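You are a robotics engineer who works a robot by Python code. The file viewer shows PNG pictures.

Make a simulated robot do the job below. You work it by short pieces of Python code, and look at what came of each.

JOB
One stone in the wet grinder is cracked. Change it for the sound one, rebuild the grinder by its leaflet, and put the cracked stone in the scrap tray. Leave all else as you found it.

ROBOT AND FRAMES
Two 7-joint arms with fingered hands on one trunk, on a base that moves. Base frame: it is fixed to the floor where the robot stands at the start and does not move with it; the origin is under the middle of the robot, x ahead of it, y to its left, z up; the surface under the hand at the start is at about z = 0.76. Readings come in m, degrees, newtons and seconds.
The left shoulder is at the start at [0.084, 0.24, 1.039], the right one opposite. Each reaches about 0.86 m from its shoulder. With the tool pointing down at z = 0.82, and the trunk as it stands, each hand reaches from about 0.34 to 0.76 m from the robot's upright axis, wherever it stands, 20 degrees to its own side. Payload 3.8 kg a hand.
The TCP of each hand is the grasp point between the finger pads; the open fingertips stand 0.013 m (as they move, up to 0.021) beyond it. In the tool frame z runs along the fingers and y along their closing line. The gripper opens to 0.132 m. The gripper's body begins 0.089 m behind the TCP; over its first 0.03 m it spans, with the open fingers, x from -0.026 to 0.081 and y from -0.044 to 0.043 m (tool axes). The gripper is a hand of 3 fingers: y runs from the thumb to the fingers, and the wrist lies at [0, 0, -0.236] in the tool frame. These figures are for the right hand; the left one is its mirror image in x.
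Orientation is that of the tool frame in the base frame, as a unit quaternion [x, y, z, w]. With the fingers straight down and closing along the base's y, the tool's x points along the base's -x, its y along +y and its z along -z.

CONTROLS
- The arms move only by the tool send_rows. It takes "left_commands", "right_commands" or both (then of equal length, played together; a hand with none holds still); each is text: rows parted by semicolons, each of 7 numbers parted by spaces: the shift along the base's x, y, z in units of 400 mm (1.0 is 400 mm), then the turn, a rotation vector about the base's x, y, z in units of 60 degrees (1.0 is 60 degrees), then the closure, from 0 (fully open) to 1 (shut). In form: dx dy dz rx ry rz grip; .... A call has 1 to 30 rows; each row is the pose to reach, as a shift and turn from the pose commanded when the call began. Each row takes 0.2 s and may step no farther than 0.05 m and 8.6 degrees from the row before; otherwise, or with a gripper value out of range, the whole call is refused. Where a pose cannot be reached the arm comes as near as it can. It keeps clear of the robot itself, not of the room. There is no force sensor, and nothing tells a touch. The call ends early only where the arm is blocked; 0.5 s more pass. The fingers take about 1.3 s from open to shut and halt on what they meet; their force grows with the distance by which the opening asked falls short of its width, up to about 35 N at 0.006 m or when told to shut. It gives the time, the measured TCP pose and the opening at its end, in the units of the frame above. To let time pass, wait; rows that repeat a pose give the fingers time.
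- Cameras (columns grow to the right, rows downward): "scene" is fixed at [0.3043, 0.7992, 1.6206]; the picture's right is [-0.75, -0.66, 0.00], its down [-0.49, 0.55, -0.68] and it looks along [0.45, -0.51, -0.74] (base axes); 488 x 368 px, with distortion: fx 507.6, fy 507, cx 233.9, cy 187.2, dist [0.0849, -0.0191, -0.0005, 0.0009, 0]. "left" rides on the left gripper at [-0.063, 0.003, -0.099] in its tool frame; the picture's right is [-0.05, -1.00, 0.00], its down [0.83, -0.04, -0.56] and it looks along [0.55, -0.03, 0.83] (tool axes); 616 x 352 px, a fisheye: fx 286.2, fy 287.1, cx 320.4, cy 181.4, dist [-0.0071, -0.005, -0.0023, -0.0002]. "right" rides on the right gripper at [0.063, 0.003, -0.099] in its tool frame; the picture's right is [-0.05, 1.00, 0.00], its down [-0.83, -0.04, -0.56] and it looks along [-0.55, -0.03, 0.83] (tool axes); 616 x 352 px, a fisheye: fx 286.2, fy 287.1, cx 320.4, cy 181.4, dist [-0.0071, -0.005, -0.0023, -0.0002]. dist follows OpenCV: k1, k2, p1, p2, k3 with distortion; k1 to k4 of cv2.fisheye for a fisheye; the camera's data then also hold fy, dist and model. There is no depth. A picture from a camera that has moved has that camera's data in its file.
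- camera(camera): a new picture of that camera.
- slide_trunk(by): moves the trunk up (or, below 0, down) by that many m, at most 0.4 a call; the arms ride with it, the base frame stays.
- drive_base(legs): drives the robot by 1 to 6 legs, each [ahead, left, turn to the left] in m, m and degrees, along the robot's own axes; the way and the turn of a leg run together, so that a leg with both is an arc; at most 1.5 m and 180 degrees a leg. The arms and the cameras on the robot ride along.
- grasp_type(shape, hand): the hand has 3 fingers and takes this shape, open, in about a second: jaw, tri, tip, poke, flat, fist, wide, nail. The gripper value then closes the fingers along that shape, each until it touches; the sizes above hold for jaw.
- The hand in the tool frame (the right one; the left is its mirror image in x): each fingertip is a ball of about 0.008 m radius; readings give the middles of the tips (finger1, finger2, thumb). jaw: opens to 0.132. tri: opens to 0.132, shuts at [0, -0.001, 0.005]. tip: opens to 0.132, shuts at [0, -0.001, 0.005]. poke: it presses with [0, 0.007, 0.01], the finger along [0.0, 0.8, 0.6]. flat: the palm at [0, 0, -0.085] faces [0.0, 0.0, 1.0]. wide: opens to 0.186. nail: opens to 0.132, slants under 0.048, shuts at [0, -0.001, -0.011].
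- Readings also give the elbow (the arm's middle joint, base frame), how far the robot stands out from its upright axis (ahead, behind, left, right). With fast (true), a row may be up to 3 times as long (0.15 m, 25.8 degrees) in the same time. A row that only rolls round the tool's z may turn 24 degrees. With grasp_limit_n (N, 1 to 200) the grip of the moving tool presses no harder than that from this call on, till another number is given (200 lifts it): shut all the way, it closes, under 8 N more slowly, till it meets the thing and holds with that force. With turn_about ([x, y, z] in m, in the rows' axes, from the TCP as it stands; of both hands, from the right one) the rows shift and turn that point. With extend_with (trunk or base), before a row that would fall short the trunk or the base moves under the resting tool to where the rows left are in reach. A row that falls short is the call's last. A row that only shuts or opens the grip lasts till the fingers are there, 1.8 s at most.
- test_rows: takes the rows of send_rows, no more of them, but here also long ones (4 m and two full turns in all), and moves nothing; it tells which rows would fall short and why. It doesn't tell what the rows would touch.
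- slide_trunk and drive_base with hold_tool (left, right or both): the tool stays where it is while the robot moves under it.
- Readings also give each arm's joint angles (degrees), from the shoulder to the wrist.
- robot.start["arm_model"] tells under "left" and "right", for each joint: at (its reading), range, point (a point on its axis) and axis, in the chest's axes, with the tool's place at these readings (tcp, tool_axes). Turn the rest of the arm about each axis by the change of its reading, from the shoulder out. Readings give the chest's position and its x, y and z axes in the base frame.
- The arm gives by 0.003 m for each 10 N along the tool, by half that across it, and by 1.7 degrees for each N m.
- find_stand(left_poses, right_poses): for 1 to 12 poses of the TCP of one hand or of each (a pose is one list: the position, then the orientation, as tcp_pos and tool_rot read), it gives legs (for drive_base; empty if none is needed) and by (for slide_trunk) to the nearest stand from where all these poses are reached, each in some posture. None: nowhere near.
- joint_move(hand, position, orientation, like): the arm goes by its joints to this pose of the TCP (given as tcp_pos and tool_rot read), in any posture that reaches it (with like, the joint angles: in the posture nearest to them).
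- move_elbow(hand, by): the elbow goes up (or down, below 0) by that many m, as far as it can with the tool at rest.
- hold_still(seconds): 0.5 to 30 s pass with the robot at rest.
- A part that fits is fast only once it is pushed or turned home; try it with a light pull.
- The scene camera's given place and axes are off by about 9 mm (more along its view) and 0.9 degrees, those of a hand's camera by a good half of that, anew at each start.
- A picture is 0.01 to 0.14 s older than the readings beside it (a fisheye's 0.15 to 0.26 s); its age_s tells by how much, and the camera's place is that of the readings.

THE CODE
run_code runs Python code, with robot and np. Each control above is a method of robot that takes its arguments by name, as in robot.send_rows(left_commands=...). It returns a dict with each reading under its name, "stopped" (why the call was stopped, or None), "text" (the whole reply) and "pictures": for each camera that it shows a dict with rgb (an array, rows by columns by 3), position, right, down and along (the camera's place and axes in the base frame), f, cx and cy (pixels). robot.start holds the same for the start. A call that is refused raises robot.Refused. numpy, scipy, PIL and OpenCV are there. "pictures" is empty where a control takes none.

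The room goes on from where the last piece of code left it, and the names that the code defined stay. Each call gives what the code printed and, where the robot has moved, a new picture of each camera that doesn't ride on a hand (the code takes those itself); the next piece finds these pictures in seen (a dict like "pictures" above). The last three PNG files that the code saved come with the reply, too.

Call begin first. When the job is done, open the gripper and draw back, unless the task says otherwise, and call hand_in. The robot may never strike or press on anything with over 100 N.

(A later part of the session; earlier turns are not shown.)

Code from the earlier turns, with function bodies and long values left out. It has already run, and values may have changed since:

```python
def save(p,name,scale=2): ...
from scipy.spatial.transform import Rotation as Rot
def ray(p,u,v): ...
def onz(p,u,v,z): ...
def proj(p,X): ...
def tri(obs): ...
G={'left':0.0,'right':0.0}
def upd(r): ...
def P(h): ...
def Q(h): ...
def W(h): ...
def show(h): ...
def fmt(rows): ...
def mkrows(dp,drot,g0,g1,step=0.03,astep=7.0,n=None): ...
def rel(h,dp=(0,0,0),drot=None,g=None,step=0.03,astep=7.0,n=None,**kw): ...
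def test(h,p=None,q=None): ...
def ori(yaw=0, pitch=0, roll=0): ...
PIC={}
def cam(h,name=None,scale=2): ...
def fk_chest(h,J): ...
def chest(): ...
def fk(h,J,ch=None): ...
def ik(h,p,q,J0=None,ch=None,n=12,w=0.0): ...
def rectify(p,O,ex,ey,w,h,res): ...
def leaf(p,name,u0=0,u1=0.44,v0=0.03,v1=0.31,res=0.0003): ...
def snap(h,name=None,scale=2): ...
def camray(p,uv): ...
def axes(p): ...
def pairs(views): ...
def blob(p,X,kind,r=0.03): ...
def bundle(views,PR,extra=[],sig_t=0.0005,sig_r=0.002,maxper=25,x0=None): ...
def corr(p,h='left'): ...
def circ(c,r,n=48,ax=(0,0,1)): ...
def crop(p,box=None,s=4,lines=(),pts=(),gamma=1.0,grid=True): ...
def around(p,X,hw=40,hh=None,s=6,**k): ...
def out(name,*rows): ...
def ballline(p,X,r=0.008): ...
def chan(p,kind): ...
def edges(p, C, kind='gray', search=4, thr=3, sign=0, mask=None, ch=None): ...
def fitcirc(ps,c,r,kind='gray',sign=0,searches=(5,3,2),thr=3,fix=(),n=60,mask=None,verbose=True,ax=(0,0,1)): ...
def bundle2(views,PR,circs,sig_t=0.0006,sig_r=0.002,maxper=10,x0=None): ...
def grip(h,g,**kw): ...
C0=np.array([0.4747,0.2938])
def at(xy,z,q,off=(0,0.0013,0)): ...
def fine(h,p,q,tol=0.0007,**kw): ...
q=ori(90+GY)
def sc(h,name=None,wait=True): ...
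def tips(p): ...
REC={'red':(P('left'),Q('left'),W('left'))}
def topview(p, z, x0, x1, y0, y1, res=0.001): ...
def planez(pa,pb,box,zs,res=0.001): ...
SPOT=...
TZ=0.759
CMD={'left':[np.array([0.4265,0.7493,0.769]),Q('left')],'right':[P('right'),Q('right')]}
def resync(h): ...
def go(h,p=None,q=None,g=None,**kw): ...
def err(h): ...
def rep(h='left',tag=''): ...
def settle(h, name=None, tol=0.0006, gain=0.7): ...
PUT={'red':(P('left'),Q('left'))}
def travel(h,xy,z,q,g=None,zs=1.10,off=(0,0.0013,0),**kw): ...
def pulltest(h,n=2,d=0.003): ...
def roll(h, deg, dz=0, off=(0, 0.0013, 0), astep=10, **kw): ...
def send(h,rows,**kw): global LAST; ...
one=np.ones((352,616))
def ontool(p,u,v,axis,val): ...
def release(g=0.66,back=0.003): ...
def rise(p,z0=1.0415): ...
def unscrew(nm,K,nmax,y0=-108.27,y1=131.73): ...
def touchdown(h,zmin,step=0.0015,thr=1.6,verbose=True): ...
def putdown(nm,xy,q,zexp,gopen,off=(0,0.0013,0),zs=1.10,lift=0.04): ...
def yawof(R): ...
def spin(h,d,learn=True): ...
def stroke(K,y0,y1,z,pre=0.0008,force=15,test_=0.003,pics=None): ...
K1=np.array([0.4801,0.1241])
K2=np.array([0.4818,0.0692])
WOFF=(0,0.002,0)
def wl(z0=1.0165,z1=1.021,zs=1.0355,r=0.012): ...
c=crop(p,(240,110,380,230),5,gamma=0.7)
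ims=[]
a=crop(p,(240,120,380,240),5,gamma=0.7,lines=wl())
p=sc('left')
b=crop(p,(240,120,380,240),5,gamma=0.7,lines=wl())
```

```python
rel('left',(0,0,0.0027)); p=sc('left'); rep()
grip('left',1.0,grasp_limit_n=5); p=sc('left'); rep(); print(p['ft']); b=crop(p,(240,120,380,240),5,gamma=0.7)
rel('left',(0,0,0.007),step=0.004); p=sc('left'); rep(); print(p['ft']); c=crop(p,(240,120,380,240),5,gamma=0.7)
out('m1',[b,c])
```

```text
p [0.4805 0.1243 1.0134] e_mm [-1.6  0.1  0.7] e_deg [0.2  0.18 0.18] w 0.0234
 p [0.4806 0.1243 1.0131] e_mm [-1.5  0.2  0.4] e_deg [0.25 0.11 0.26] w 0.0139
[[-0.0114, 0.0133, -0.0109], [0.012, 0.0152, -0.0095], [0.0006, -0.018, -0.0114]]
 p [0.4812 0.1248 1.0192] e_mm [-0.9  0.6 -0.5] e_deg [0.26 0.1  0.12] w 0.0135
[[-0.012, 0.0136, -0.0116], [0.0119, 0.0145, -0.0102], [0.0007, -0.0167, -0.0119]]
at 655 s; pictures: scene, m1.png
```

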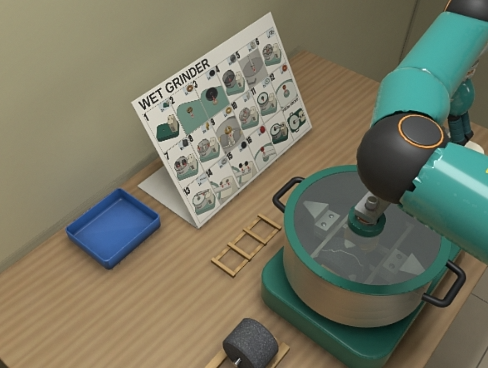

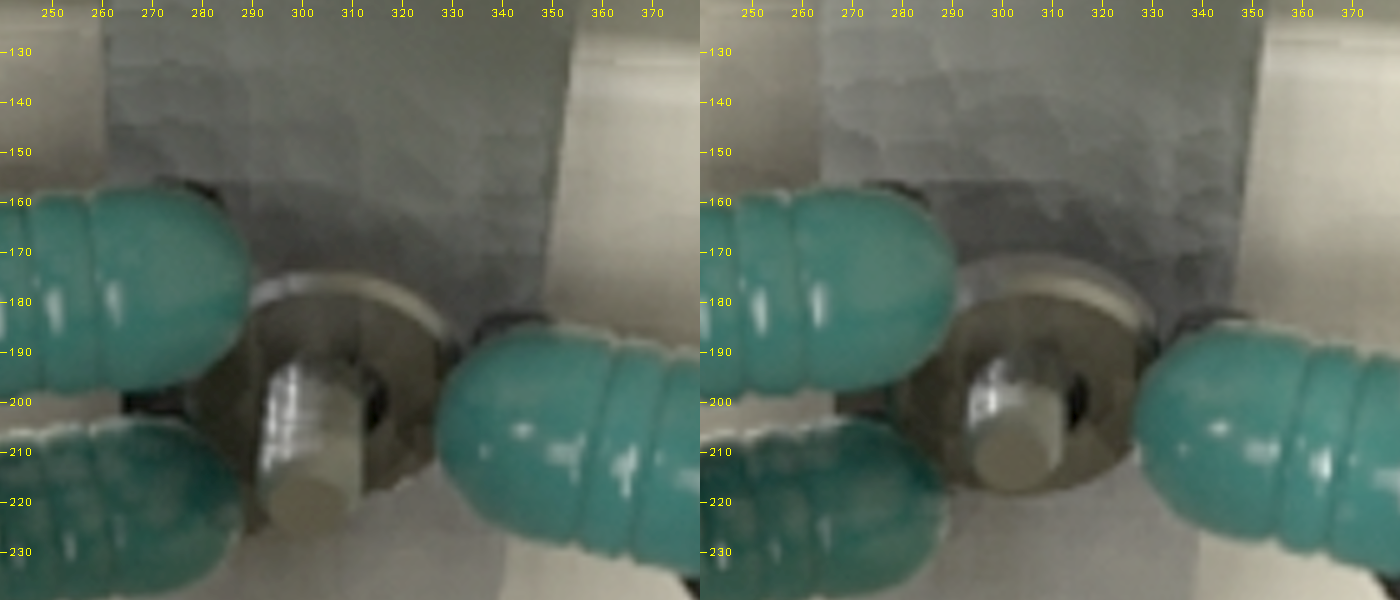

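```python
rel('left',(0,0,0.016),step=0.004); p=sc('left','w1h'); rep(); print(p['ft']); a=crop(p,(240,120,380,240),5,gamma=0.7)
rel('left',(0,0,0.024),step=0.008); p=sc('left'); rep(); b=crop(p,(240,120,380,240),5,gamma=0.7)
out('m2',[a,b])
assert W('left')>0.011
SPOT['w1']=(0.407,0.605); SPOT['w2']=(0.407,0.56)
putdown('w1',SPOT['w1'],q,TZ-0.003,0.78,off=WOFF,zs=1.08)
```

```text
p [0.4819 0.1252 1.0357] e_mm [-0.2  1.  -0. ] e_deg [0.26 0.15 0.24] w 0.0136
[[-0.012, 0.0124, -0.0108], [0.0115, 0.0147, -0.0112], [0.0002, -0.0183, -0.0119]]
 p [0.4808 0.1252 1.0601] e_mm [-1.3  1.   0.4] e_deg [0.17 0.18 0.25] w 0.0136
touch [(np.float64(0.7591), np.float64(2.1))]
 p [0.409  0.6053 0.7591] e_mm [ 0.   0.2 -1. ] e_deg [-0.12 -0.01 -0.11] w 0.0133
at 674 s; pictures: scene, m2.png, m1.png
```

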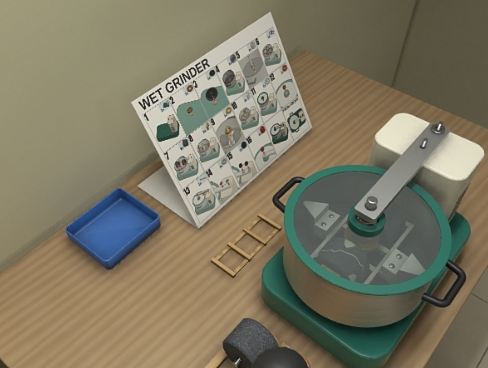

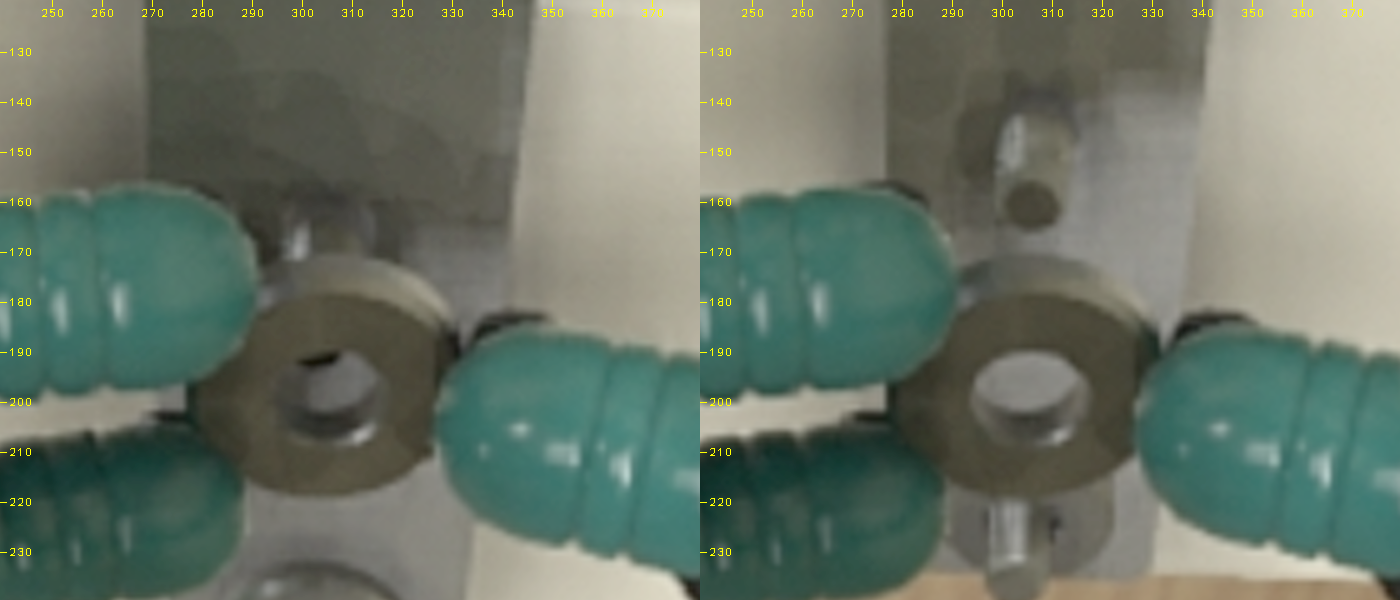

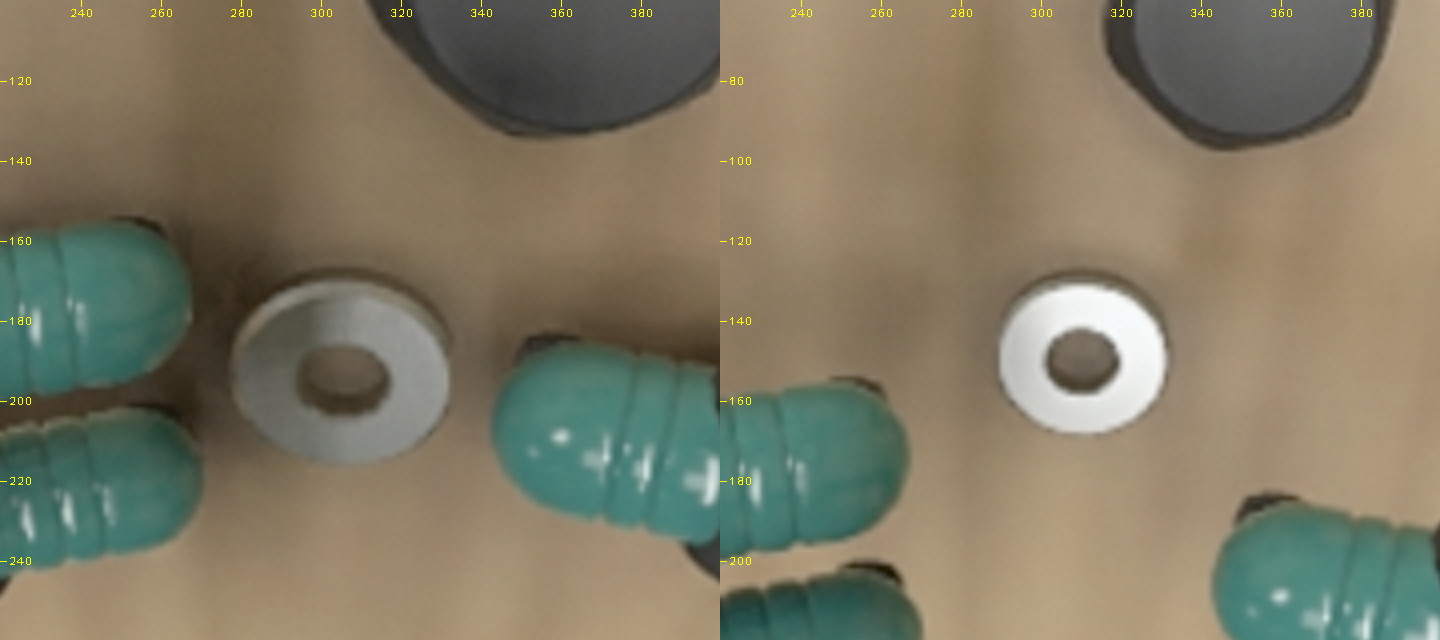

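```python
def touchdown(h,zmin,step=0.0012,thr=2.0,verbose=True):
    log=[]; last=-9
    while CMD[h][0][2]>zmin:
        rel(h,(0,0,-step)); p=sc(h); e=err(h)[0][2]; log.append((float(round(P(h)[2],4)),float(round(e,1))))
        if e>thr and last>thr-1.5: break
        last=e
    else:
        print('NO TOUCH',log); return None
    if verbose: print('touch',log)
    return e/1000
travel('left',K2,1.05,q,g=0.825,zs=1.08,off=WOFF); settle('left',gain=0.6)
go('left',at(K2,1.036,q,WOFF),q,step=0.01); p=settle('left',gain=0.6); rep()
go('left',at(K2,1.018,q,WOFF),q,step=0.006); p=sc('left'); rep(); a=crop(p,(240,120,380,240),5,gamma=0.7,lines=wl())
e=touchdown('left',1.008,step=0.001,thr=1.6); p=sc('left'); rep(); print(p['ft']); b=crop(p,(240,120,380,240),5,gamma=0.7,lines=wl())
rel('left',(0,0,e)); 
grip('left',1.0,grasp_limit_n=5); p=sc('left'); rep(); print(p['ft']); c=crop(p,(240,120,380,240),5,gamma=0.7)
rel('left',(0,0,0.007),step=0.004); p=sc('left'); rep(); print(p['ft']); d=crop(p,(240,120,380,240),5,gamma=0.7)
out('m1',[a,b],[c,d])
```

```text
p [0.4824 0.0686 1.0356] e_mm [-1.4 -0.6 -0.4] e_deg [-0.08  0.   -0.1 ] w 0.0239
 p [0.4831 0.0705 1.0201] e_mm [-0.7  1.2  2.1] e_deg [-0.11  0.03 -0.12] w 0.0239
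touch [(1.0183, 1.3), (1.0174, 1.4), (1.0151, 0.1), (1.0152, 1.2), (1.0134, 0.4), (1.0133, 1.3), (1.0125, 1.5), (1.0126, 2.6)]
 p [0.4843 0.0695 1.0126] e_mm [0.5 0.3 2.6] e_deg [-0.13  0.12 -0.11] w 0.0233
[[-0.0123, 0.0188, -0.0108], [0.0119, 0.0202, -0.0109], [-0.0007, -0.0208, -0.0124]]
 p [0.4827 0.0693 1.0146] e_mm [-1.1  0.1  2. ] e_deg [-0.07 -0.05 -0.08] w 0.0154
[[-0.0121, 0.013, -0.0115], [0.0119, 0.0158, -0.0111], [0.0002, -0.0174, -0.0134]]
 p [0.484  0.0698 1.0201] e_mm [0.2 0.5 0.6] e_deg [-0.13  0.03 -0.12] w 0.0152
[[-0.0121, 0.013, -0.0115], [0.0119, 0.0158, -0.0111], [-0.0005, -0.0175, -0.0125]]
at 698 s; pictures: scene, m1.png
```

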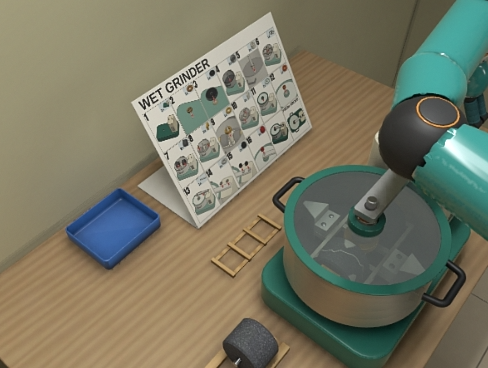

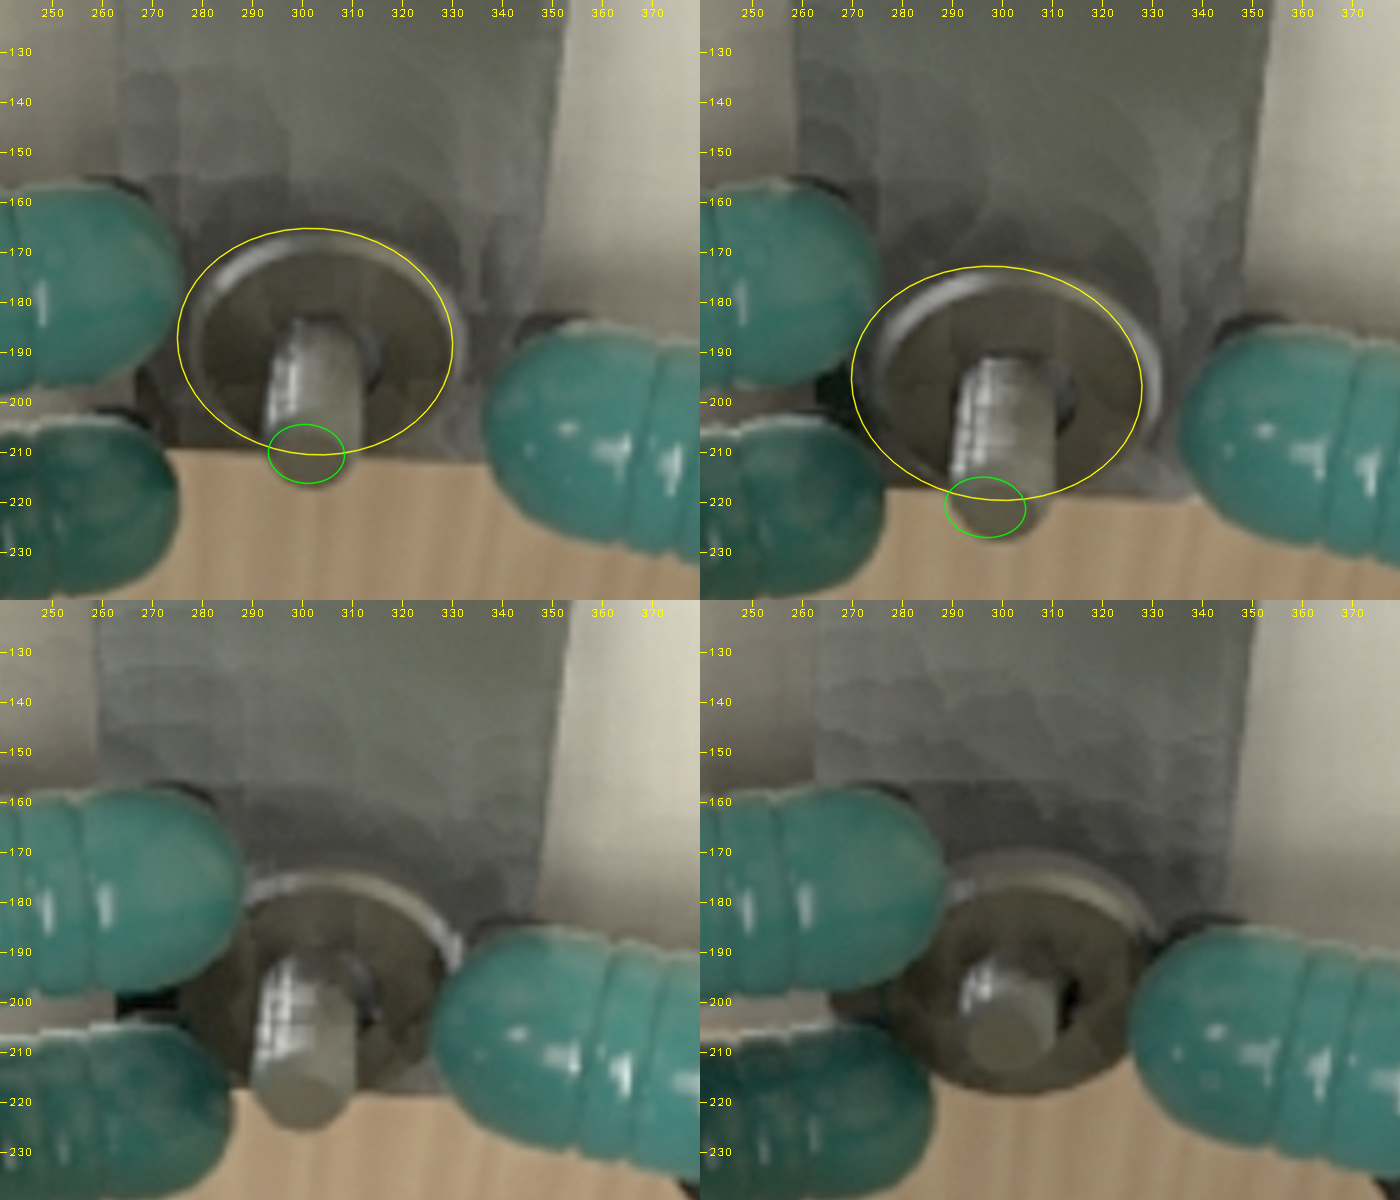

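```python
rel('left',(0,0,0.016),step=0.004); rel('left',(0,0,0.024),step=0.008); p=sc('left','w2h'); rep(); out('m2',crop(p,(240,120,380,240),5,gamma=0.7))
assert W('left')>0.011
putdown('w2',SPOT['w2'],q,TZ-0.003,0.78,off=WOFF,zs=1.08)
```

```text
p [0.4818 0.0696 1.0611] e_mm [-2.   0.3  1.5] e_deg [-0.09 -0.01 -0.04] w 0.0152
touch [(0.7596, 0.8), (0.7591, 1.5), (0.7591, 2.7)]
 p [0.4085 0.5613 0.7596] e_mm [-0.5  1.2  1. ] e_deg [-0.11  0.04 -0.04] w 0.0126
at 718 s; pictures: scene, m2.png, m1.png
```

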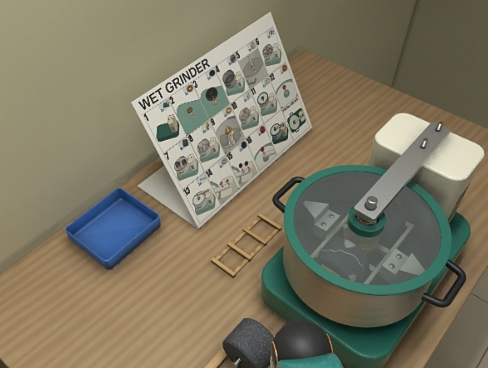

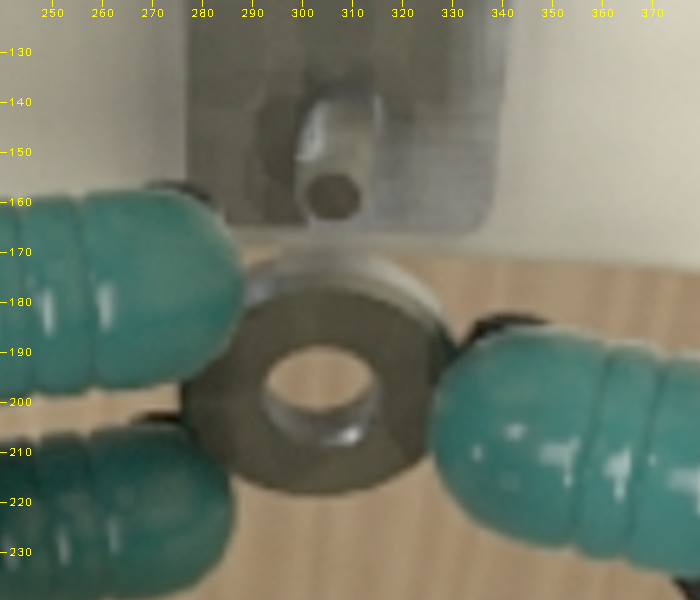

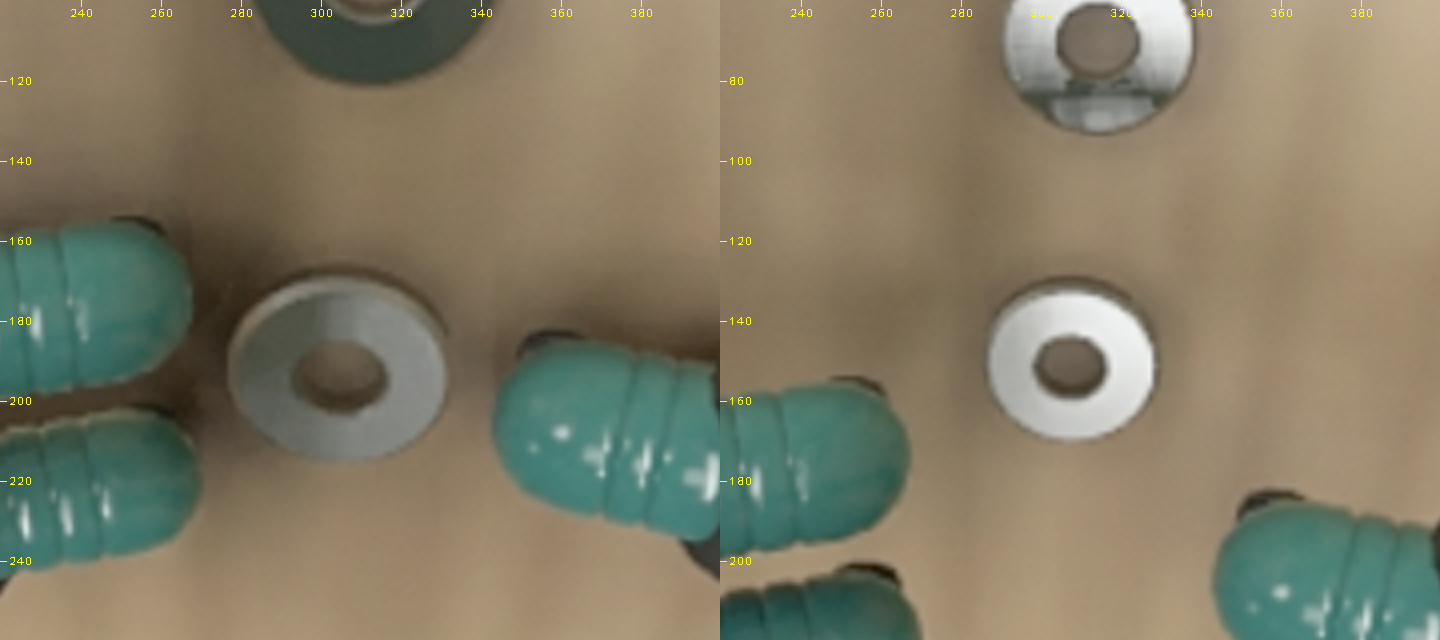

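```python
go('left',CMD['left'][0]+[0,0,0.1]); upd(robot.grasp_type(shape='jaw',hand='left')); G['left']=0
BARC=K1+(C0-K1)*(0.184-K1[1])/(C0[1]-K1[1]); print(BARC)
BOFF=(0,-0.0003,0)
travel('left',BARC,1.06,q,g=0.55,off=BOFF); p=settle('left','bar0',gain=0.6); rep()
def barline(z,w=0.0185):
    u=(C0-K2)/np.linalg.norm(C0-K2); n=np.array([u[1],-u[0]]); a=K2-u*0.0135; b=C0+u*0.0185
    pts=[a+n*w,b+n*w,b-n*w,a-n*w,a+n*w]; return np.array([[*(pts[i]+(pts[i+1]-pts[i])*t),z] for i in range(4) for t in np.linspace(0,1,20)])
a=crop(p,(200,0,420,352),3,lines=[barline(1.0165)])
go('left',at(BARC,1.0195,q,BOFF),q,step=0.01); p=settle('left','bar1',gain=0.6); rep(); b=crop(p,(200,0,420,352),3,lines=[barline(1.0165)])
out('m1',[a,b])
```

```text
[0.4782 0.184 ]
 p [0.4785 0.1847 1.06  ] e_mm [0.6 0.7 0. ] e_deg [-0.07  0.   -0.06] w 0.0588
 p [0.4773 0.1843 1.0199] e_mm [-0.6  0.3  0.4] e_deg [-0.05  0.03  0.33] w 0.0588
at 730 s; pictures: scene, m1.png
```

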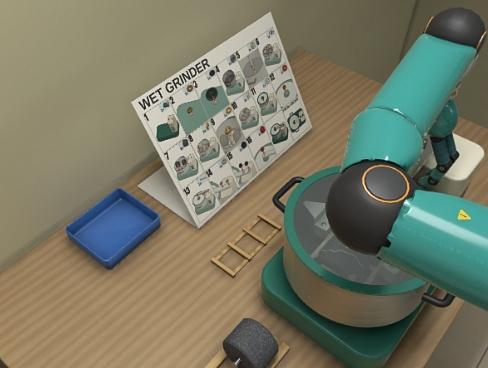

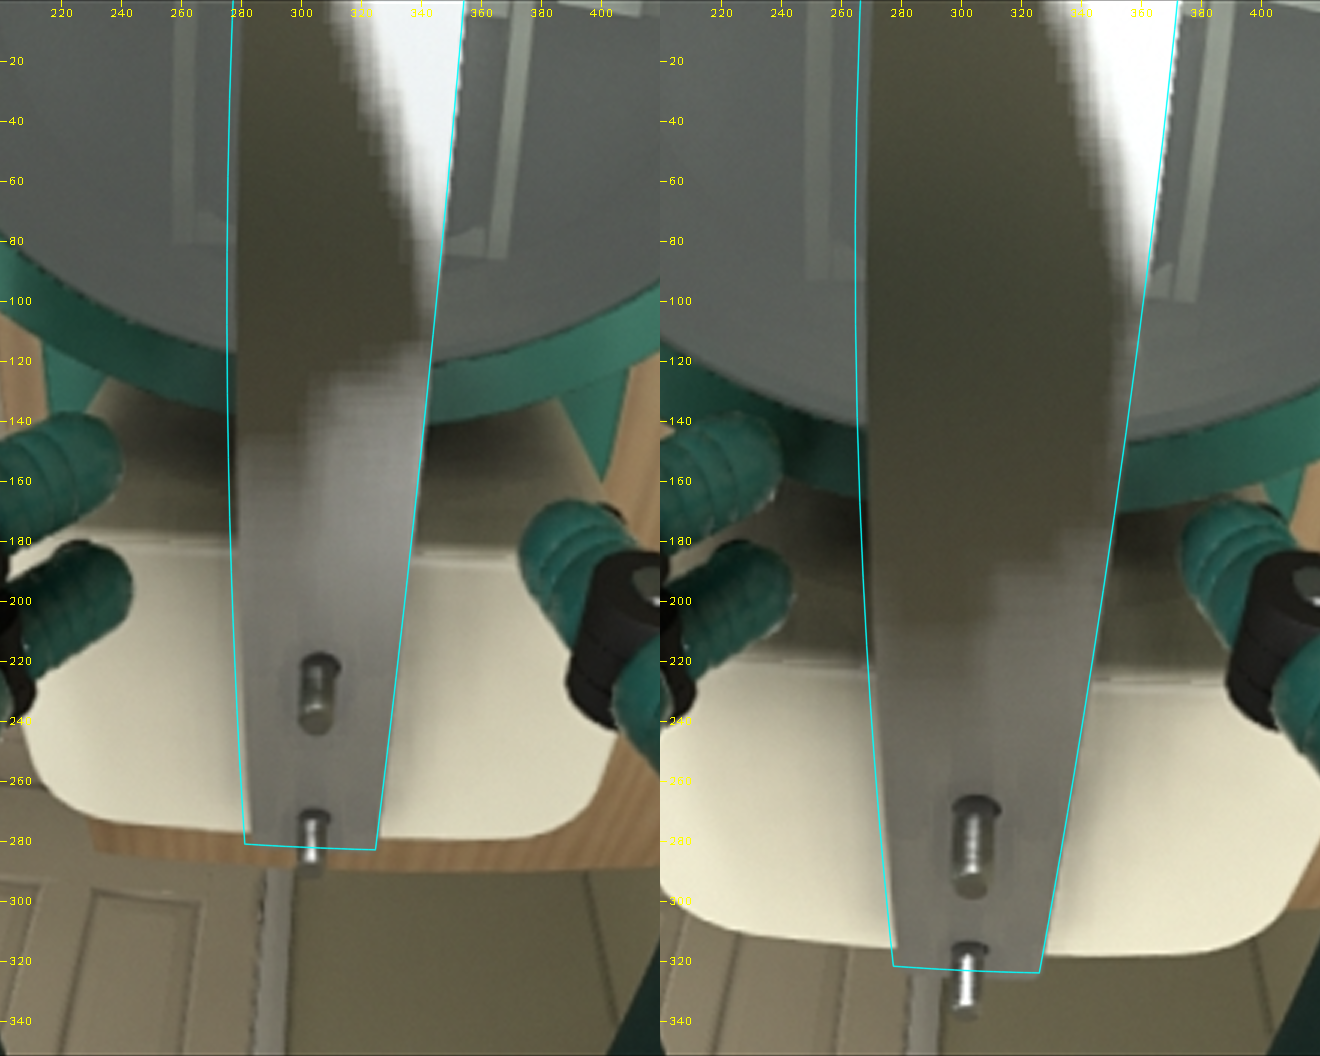

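```python
grip('left',1.0,grasp_limit_n=25); p=sc('left','bar2'); rep(); print(p['ft']); REC['bar']=(P('left'),Q('left'),W('left'))
ims=[crop(p,(220,0,400,352),2.5)]
for d in (0.004,0.005):
    rel('left',(0,0,d),step=0.002); p=sc('left'); rep(); ims.append(crop(p,(220,0,400,352),2.5))
out('m1',ims)
```

```text
p [0.4776 0.1844 1.0195] e_mm [-0.2  0.4 -0. ] e_deg [-0.05  0.05  0.43] w 0.0314
[[-0.0119, 0.0228, 0.0046], [0.0115, 0.0228, 0.0046], [0.0002, -0.024, 0.0034]]
 p [0.4777 0.1842 1.0225] e_mm [-0.2  0.2 -1. ] e_deg [-0.04  0.09  0.39] w 0.0314
 p [0.4779 0.1838 1.0288] e_mm [ 0.  -0.2  0.3] e_deg [-0.06  0.06  0.41] w 0.0314
at 735 s; pictures: scene, m1.png
```

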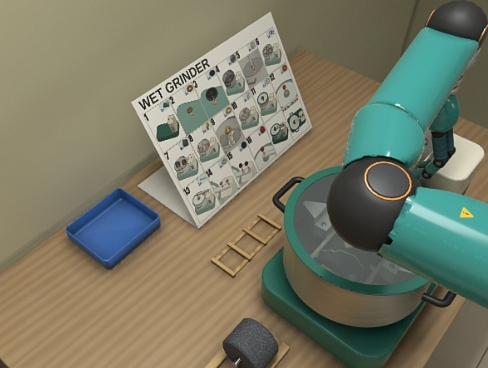

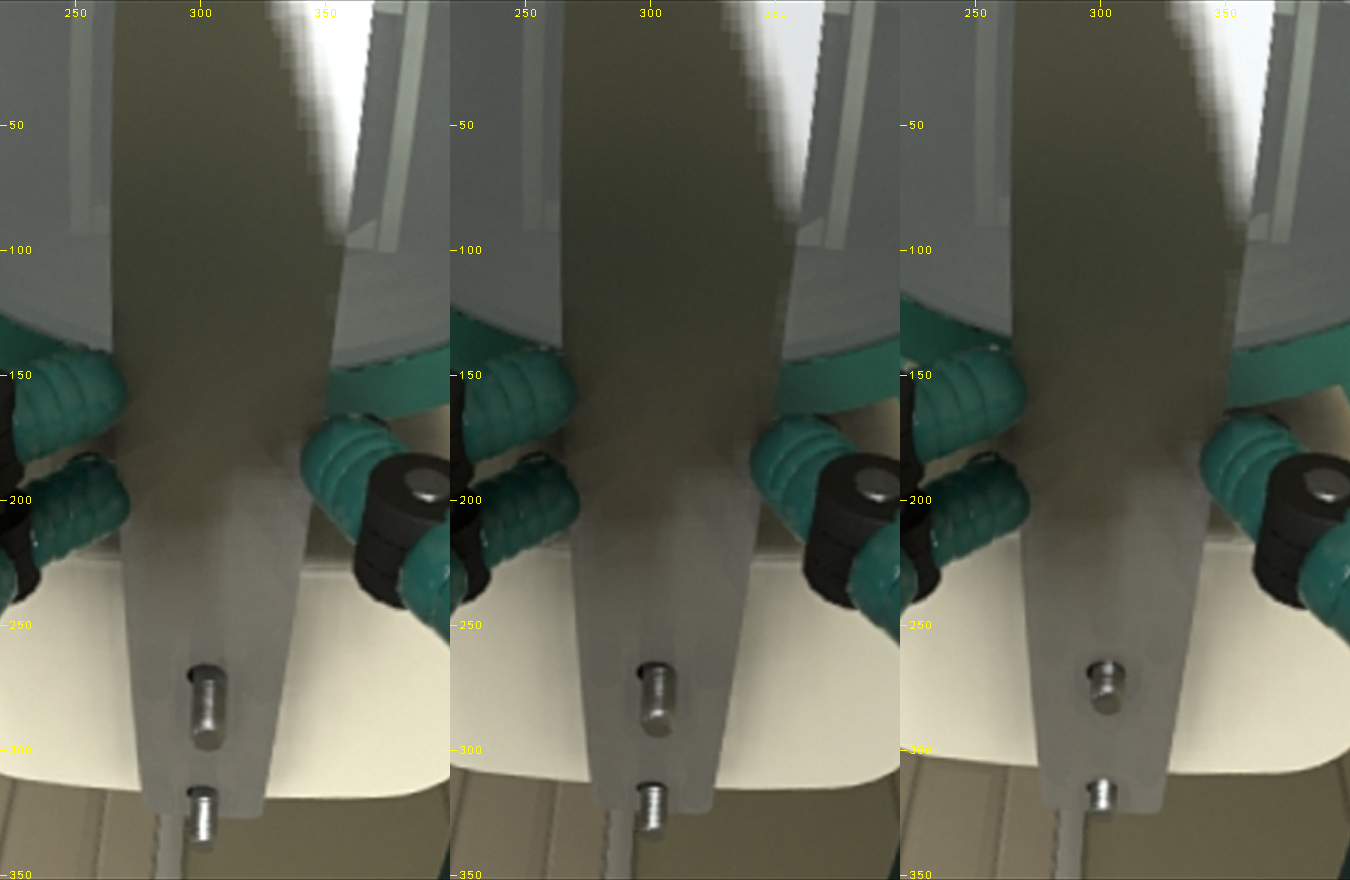

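```python
ims=[]
for d in (0.008,0.008,0.010):
    rel('left',(0,0,d),step=0.003); p=sc('left'); rep(); ims.append(crop(p,(220,0,400,352),2.5))
    assert err('left')[0][2]>-3.5
out('m1',ims); PIC['bar3']=p
rel('left',(0,0,0.03),step=0.01)
```

```text
p [0.4789 0.184  1.0362] e_mm [ 1.   0.  -0.3] e_deg [-0.06  0.1   0.44] w 0.031
 p [0.4778 0.1851 1.0441] e_mm [-0.   1.1 -0.4] e_deg [-0.07  0.05  0.43] w 0.031
 p [0.4788 0.184  1.0533] e_mm [ 0.9 -0.  -1.2] e_deg [-0.06  0.08  0.4 ] w 0.031
at 741 s; pictures: scene, m1.png
```

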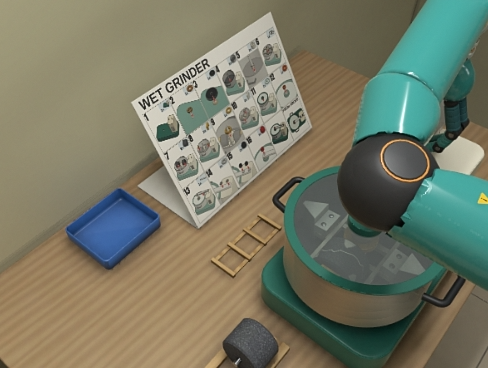

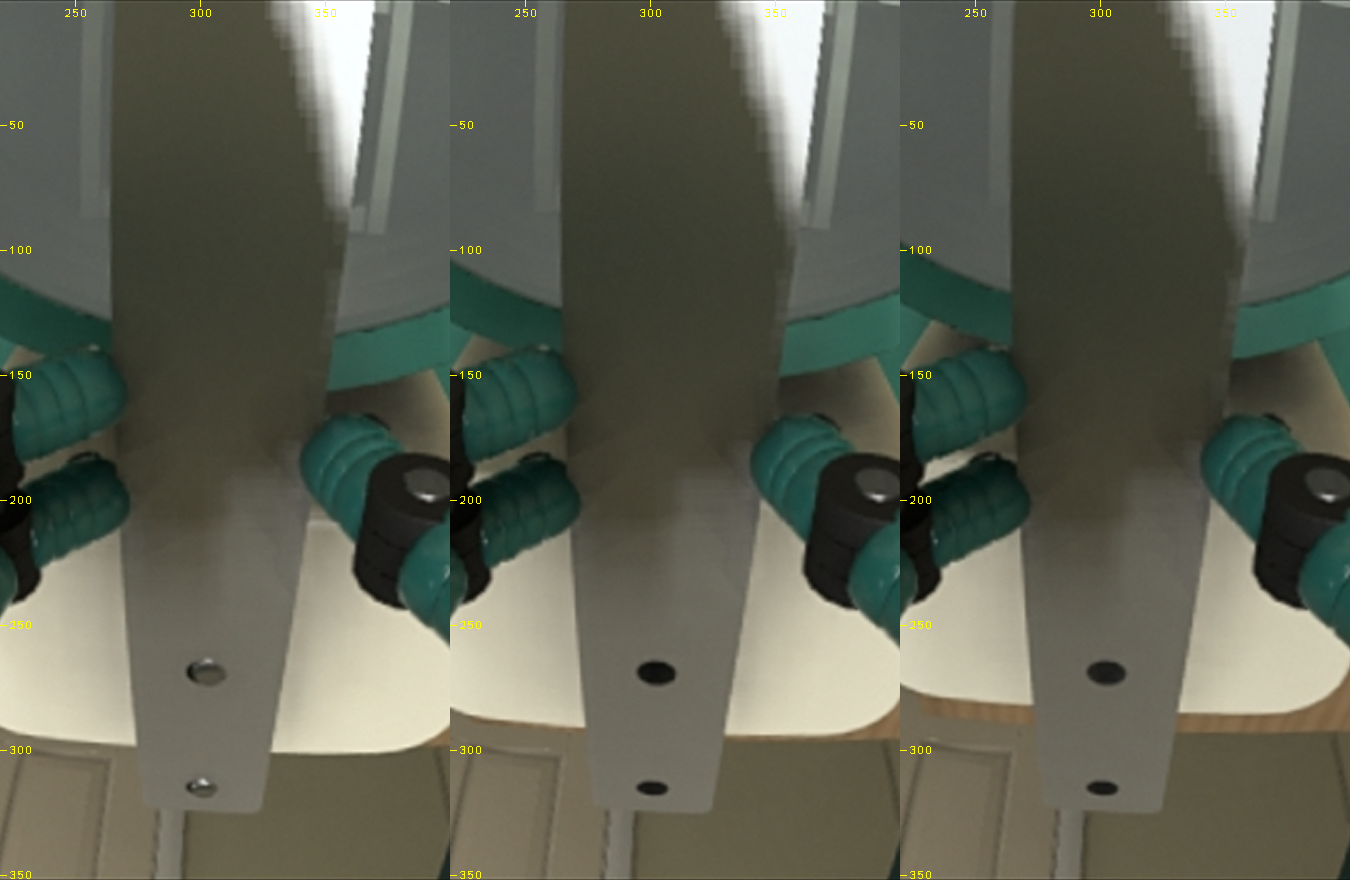

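```python
SPOT['bar']=(0.335,0.63)
travel('left',SPOT['bar'],1.09,q,zs=1.09,off=BOFF,step=0.02); show('left')
test('left',at(SPOT['bar'],0.775,q),q)
go('left',at(SPOT['bar'],0.83,q,BOFF),q,step=0.02); p=sc('left'); show('left'); out('m2',crop(p,s=2))
```

```text
left t=747.2 p=[0.336  0.6311 1.0882] x=[ 0.037 -0.999 -0.003] y=[-0.999 -0.037  0.003] z=[-0.003  0.003 -1.   ] w=0.0307 J=[74.0, 126.0, -61.8, 118.8, -64.3, 87.7, 16.3] elb=[0.0393, 0.6811, 1.3254] stop=None
every row is in reach
left fingertips at the last pose, as now bent (base frame): [[0.312, 0.64, 0.772], [0.312, 0.616, 0.771], [0.359, 0.629, 0.772]]
left t=750.8 p=[0.335  0.6301 0.8292] x=[ 0.037 -0.999 -0.003] y=[-0.999 -0.037  0.003] z=[-0.004  0.003 -1.   ] w=0.0307 J=[51.1, 107.9, -81.5, 120.0, -92.7, 48.9, 28.9] elb=[0.1265, 0.7031, 1.2608] stop=None
at 751 s; pictures: scene, m2.png
```

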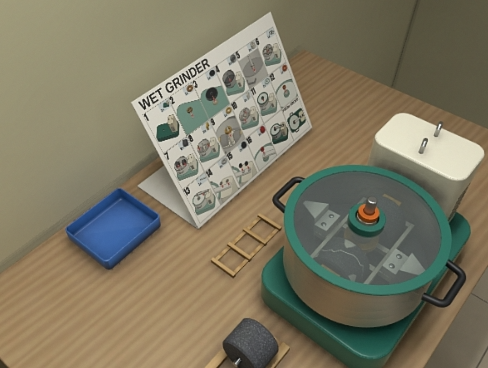

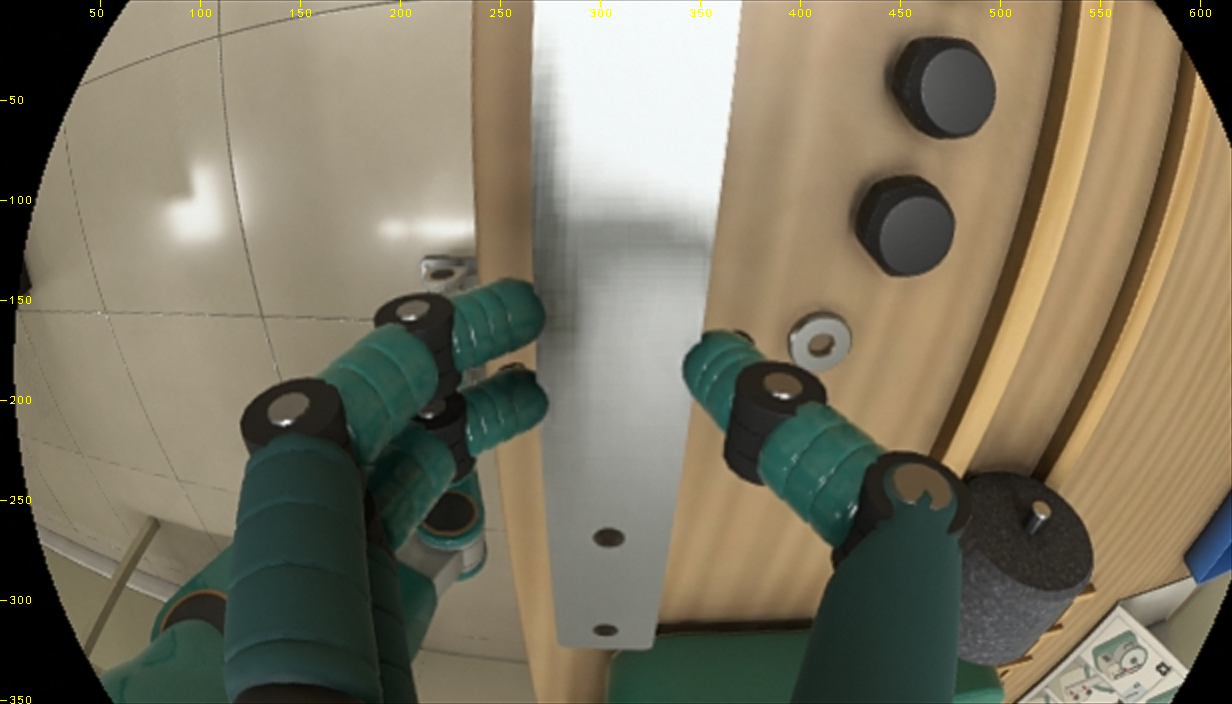

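```python
def putdown(nm,xy,q,zexp,gopen,off=(0,0.0013,0),zs=1.10,lift=0.04,thr=2.2,box=None):
    travel('left',xy,zexp+0.03,q,zs=zs,off=off,step=0.025); settle('left',gain=0.6)
    go('left',at(xy,zexp+0.003,q,off),q,step=0.008)
    e=touchdown('left',zexp-0.008,thr=thr); assert e is not None
    rel('left',(0,0,e-0.001)); p=sc('left',nm+'_put0'); PUT[nm]=(P('left'),Q('left')); rep()
    grip('left',gopen); p=sc('left',nm+'_put1'); a=crop(p,box or (220,100,400,260),4 if box is None else 2,gamma=0.7)
    rel('left',(0,0,lift),step=0.012); p=sc('left',nm+'_put2')
    out('m1',[a,crop(p,box or (220,60,400,220),4 if box is None else 2,gamma=0.7)])
putdown('bar',SPOT['bar'],q,TZ+0.013,0.6,off=BOFF,zs=0.80,thr=2.8,box=(150,0,500,352))
```

```text
touch [(0.7756, 1.8), (0.7754, 2.8)]
 p [0.335  0.6294 0.7753] e_mm [ 0.3 -0.6  0.9] e_deg [-0.04 -0.01  0.03] w 0.0314
at 761 s; pictures: scene, m1.png
```

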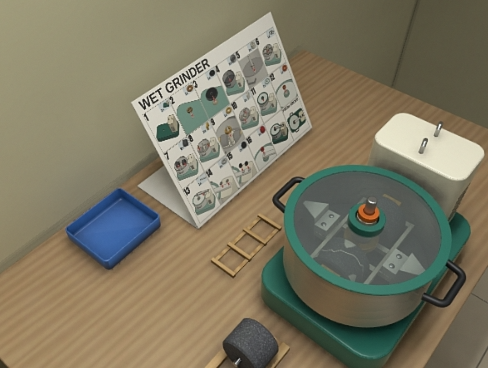

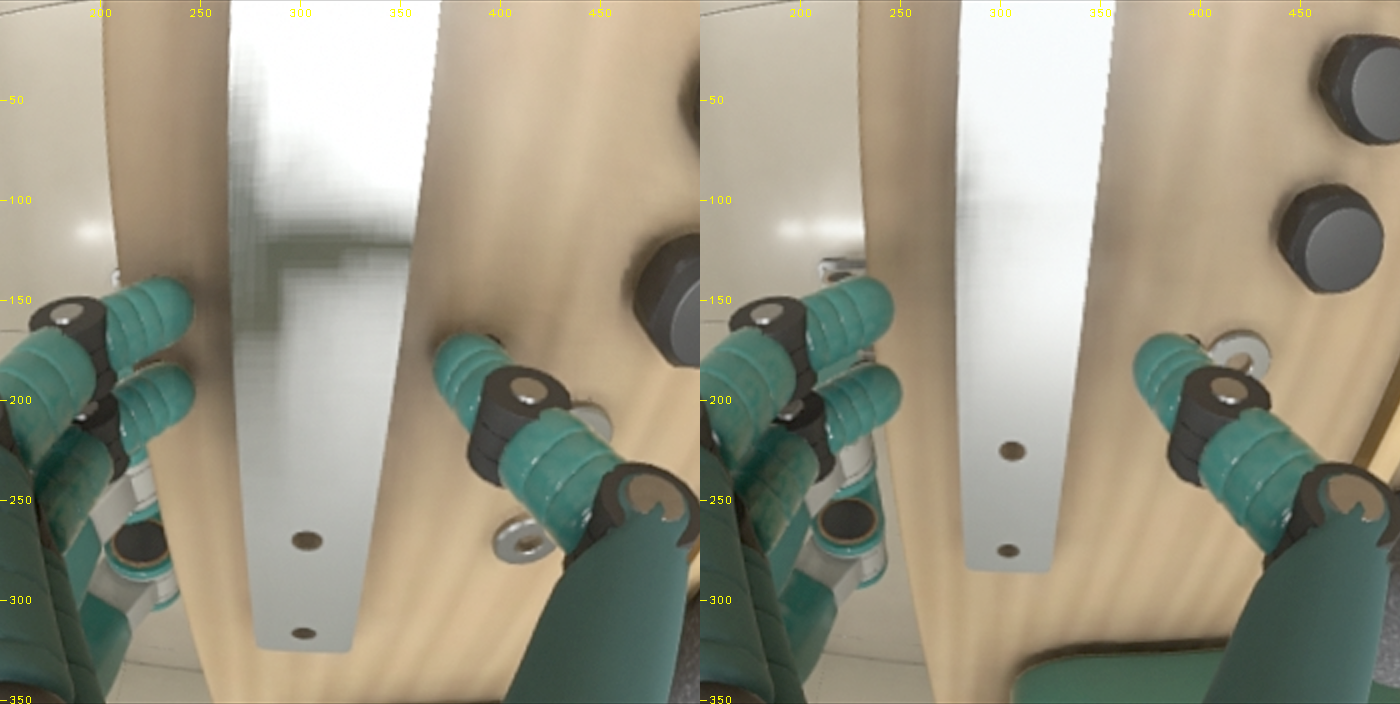

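```python
TZ=0.7615
travel('left',C0,1.06,q,g=0.3,zs=1.09); settle('left',gain=0.6)
RV=[]
for pos,qq in [((0.475,0.30,1.055),ori(90)),((0.46,0.294,1.05),Rot.from_euler('y',-28,degrees=True)*ori(160)),((0.475,0.31,1.05),Rot.from_euler('x',-25,degrees=True)*ori(90)),((0.48,0.294,1.05),ori(0))]:
    go('left',pos,qq,astep=7); RV.append(sc('left'))
def cl(*zr): return [circ([*C0,z],r) for z,r in zr]
LL=cl((1.0065,0.015),(0.996,0.015),(0.988,0.03),(1.03,0.008))
out('m1',[around(RV[i],[*C0,1.0],65,s=5,gamma=0.8,lines=LL) for i in (0,1)],[around(RV[i],[*C0,1.0],65,s=5,gamma=0.8,lines=LL) for i in (2,3)])
```

```text
at 780 s; pictures: scene, m1.png
```

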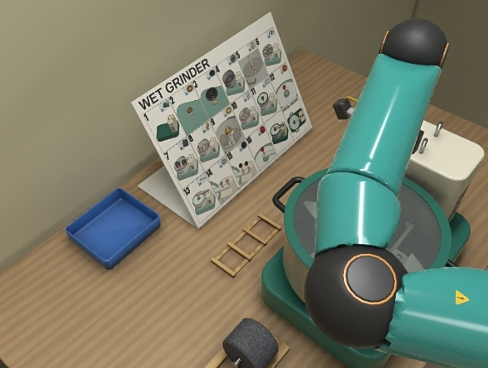

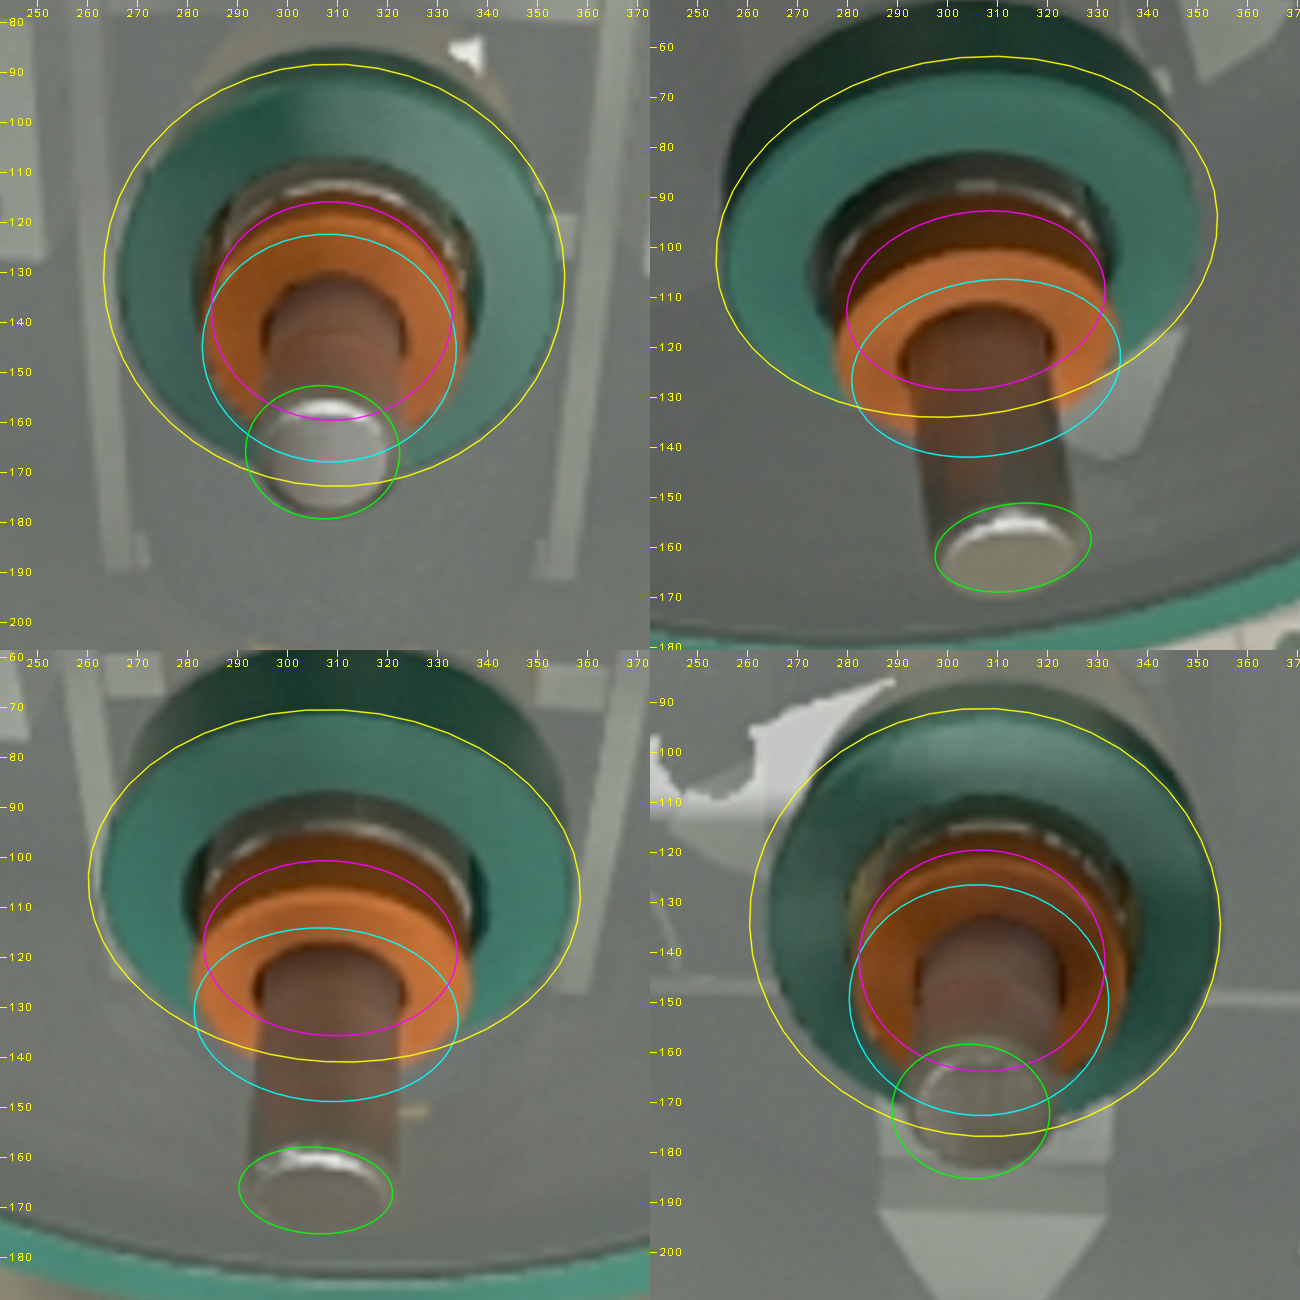

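```python
for z in (1.001,):
    rg,_=fitcirc(RV,[*C0,z],0.0162,'red',-1,searches=(3,2,2),thr=4,mask=one)
hb,_=fitcirc(RV,[*C0,0.9875],0.028,'teal',-1,searches=(3,2,2),thr=2,mask=one)
print(tri([(RV[0],308,167.5),(RV[1],312.5,162),(RV[2],307,167.5),(RV[3],305.5,173)]))
LL=[circ(rg[:3],rg[3]),circ([*rg[:2],rg[2]-0.010],rg[3]),circ(hb[:3],hb[3]),circ([*hb[:2],0.974],hb[3])]
out('m1',[around(RV[i],[*C0,0.995],65,s=5,gamma=0.8,lines=LL) for i in (1,2)])
```

```text
circle [0.4751 0.2929 1.0009 0.0163] n [50, 35, 52, 50] med 0.32
circle [0.4754 0.2931 0.9871 0.0289] n [54, 48, 49, 52] med 0.39
(array([0.4751, 0.2934, 1.0305]), array([0.0001, 0.0002, 0.0005, 0.0005]))
at 780 s; pictures: m1.png
```

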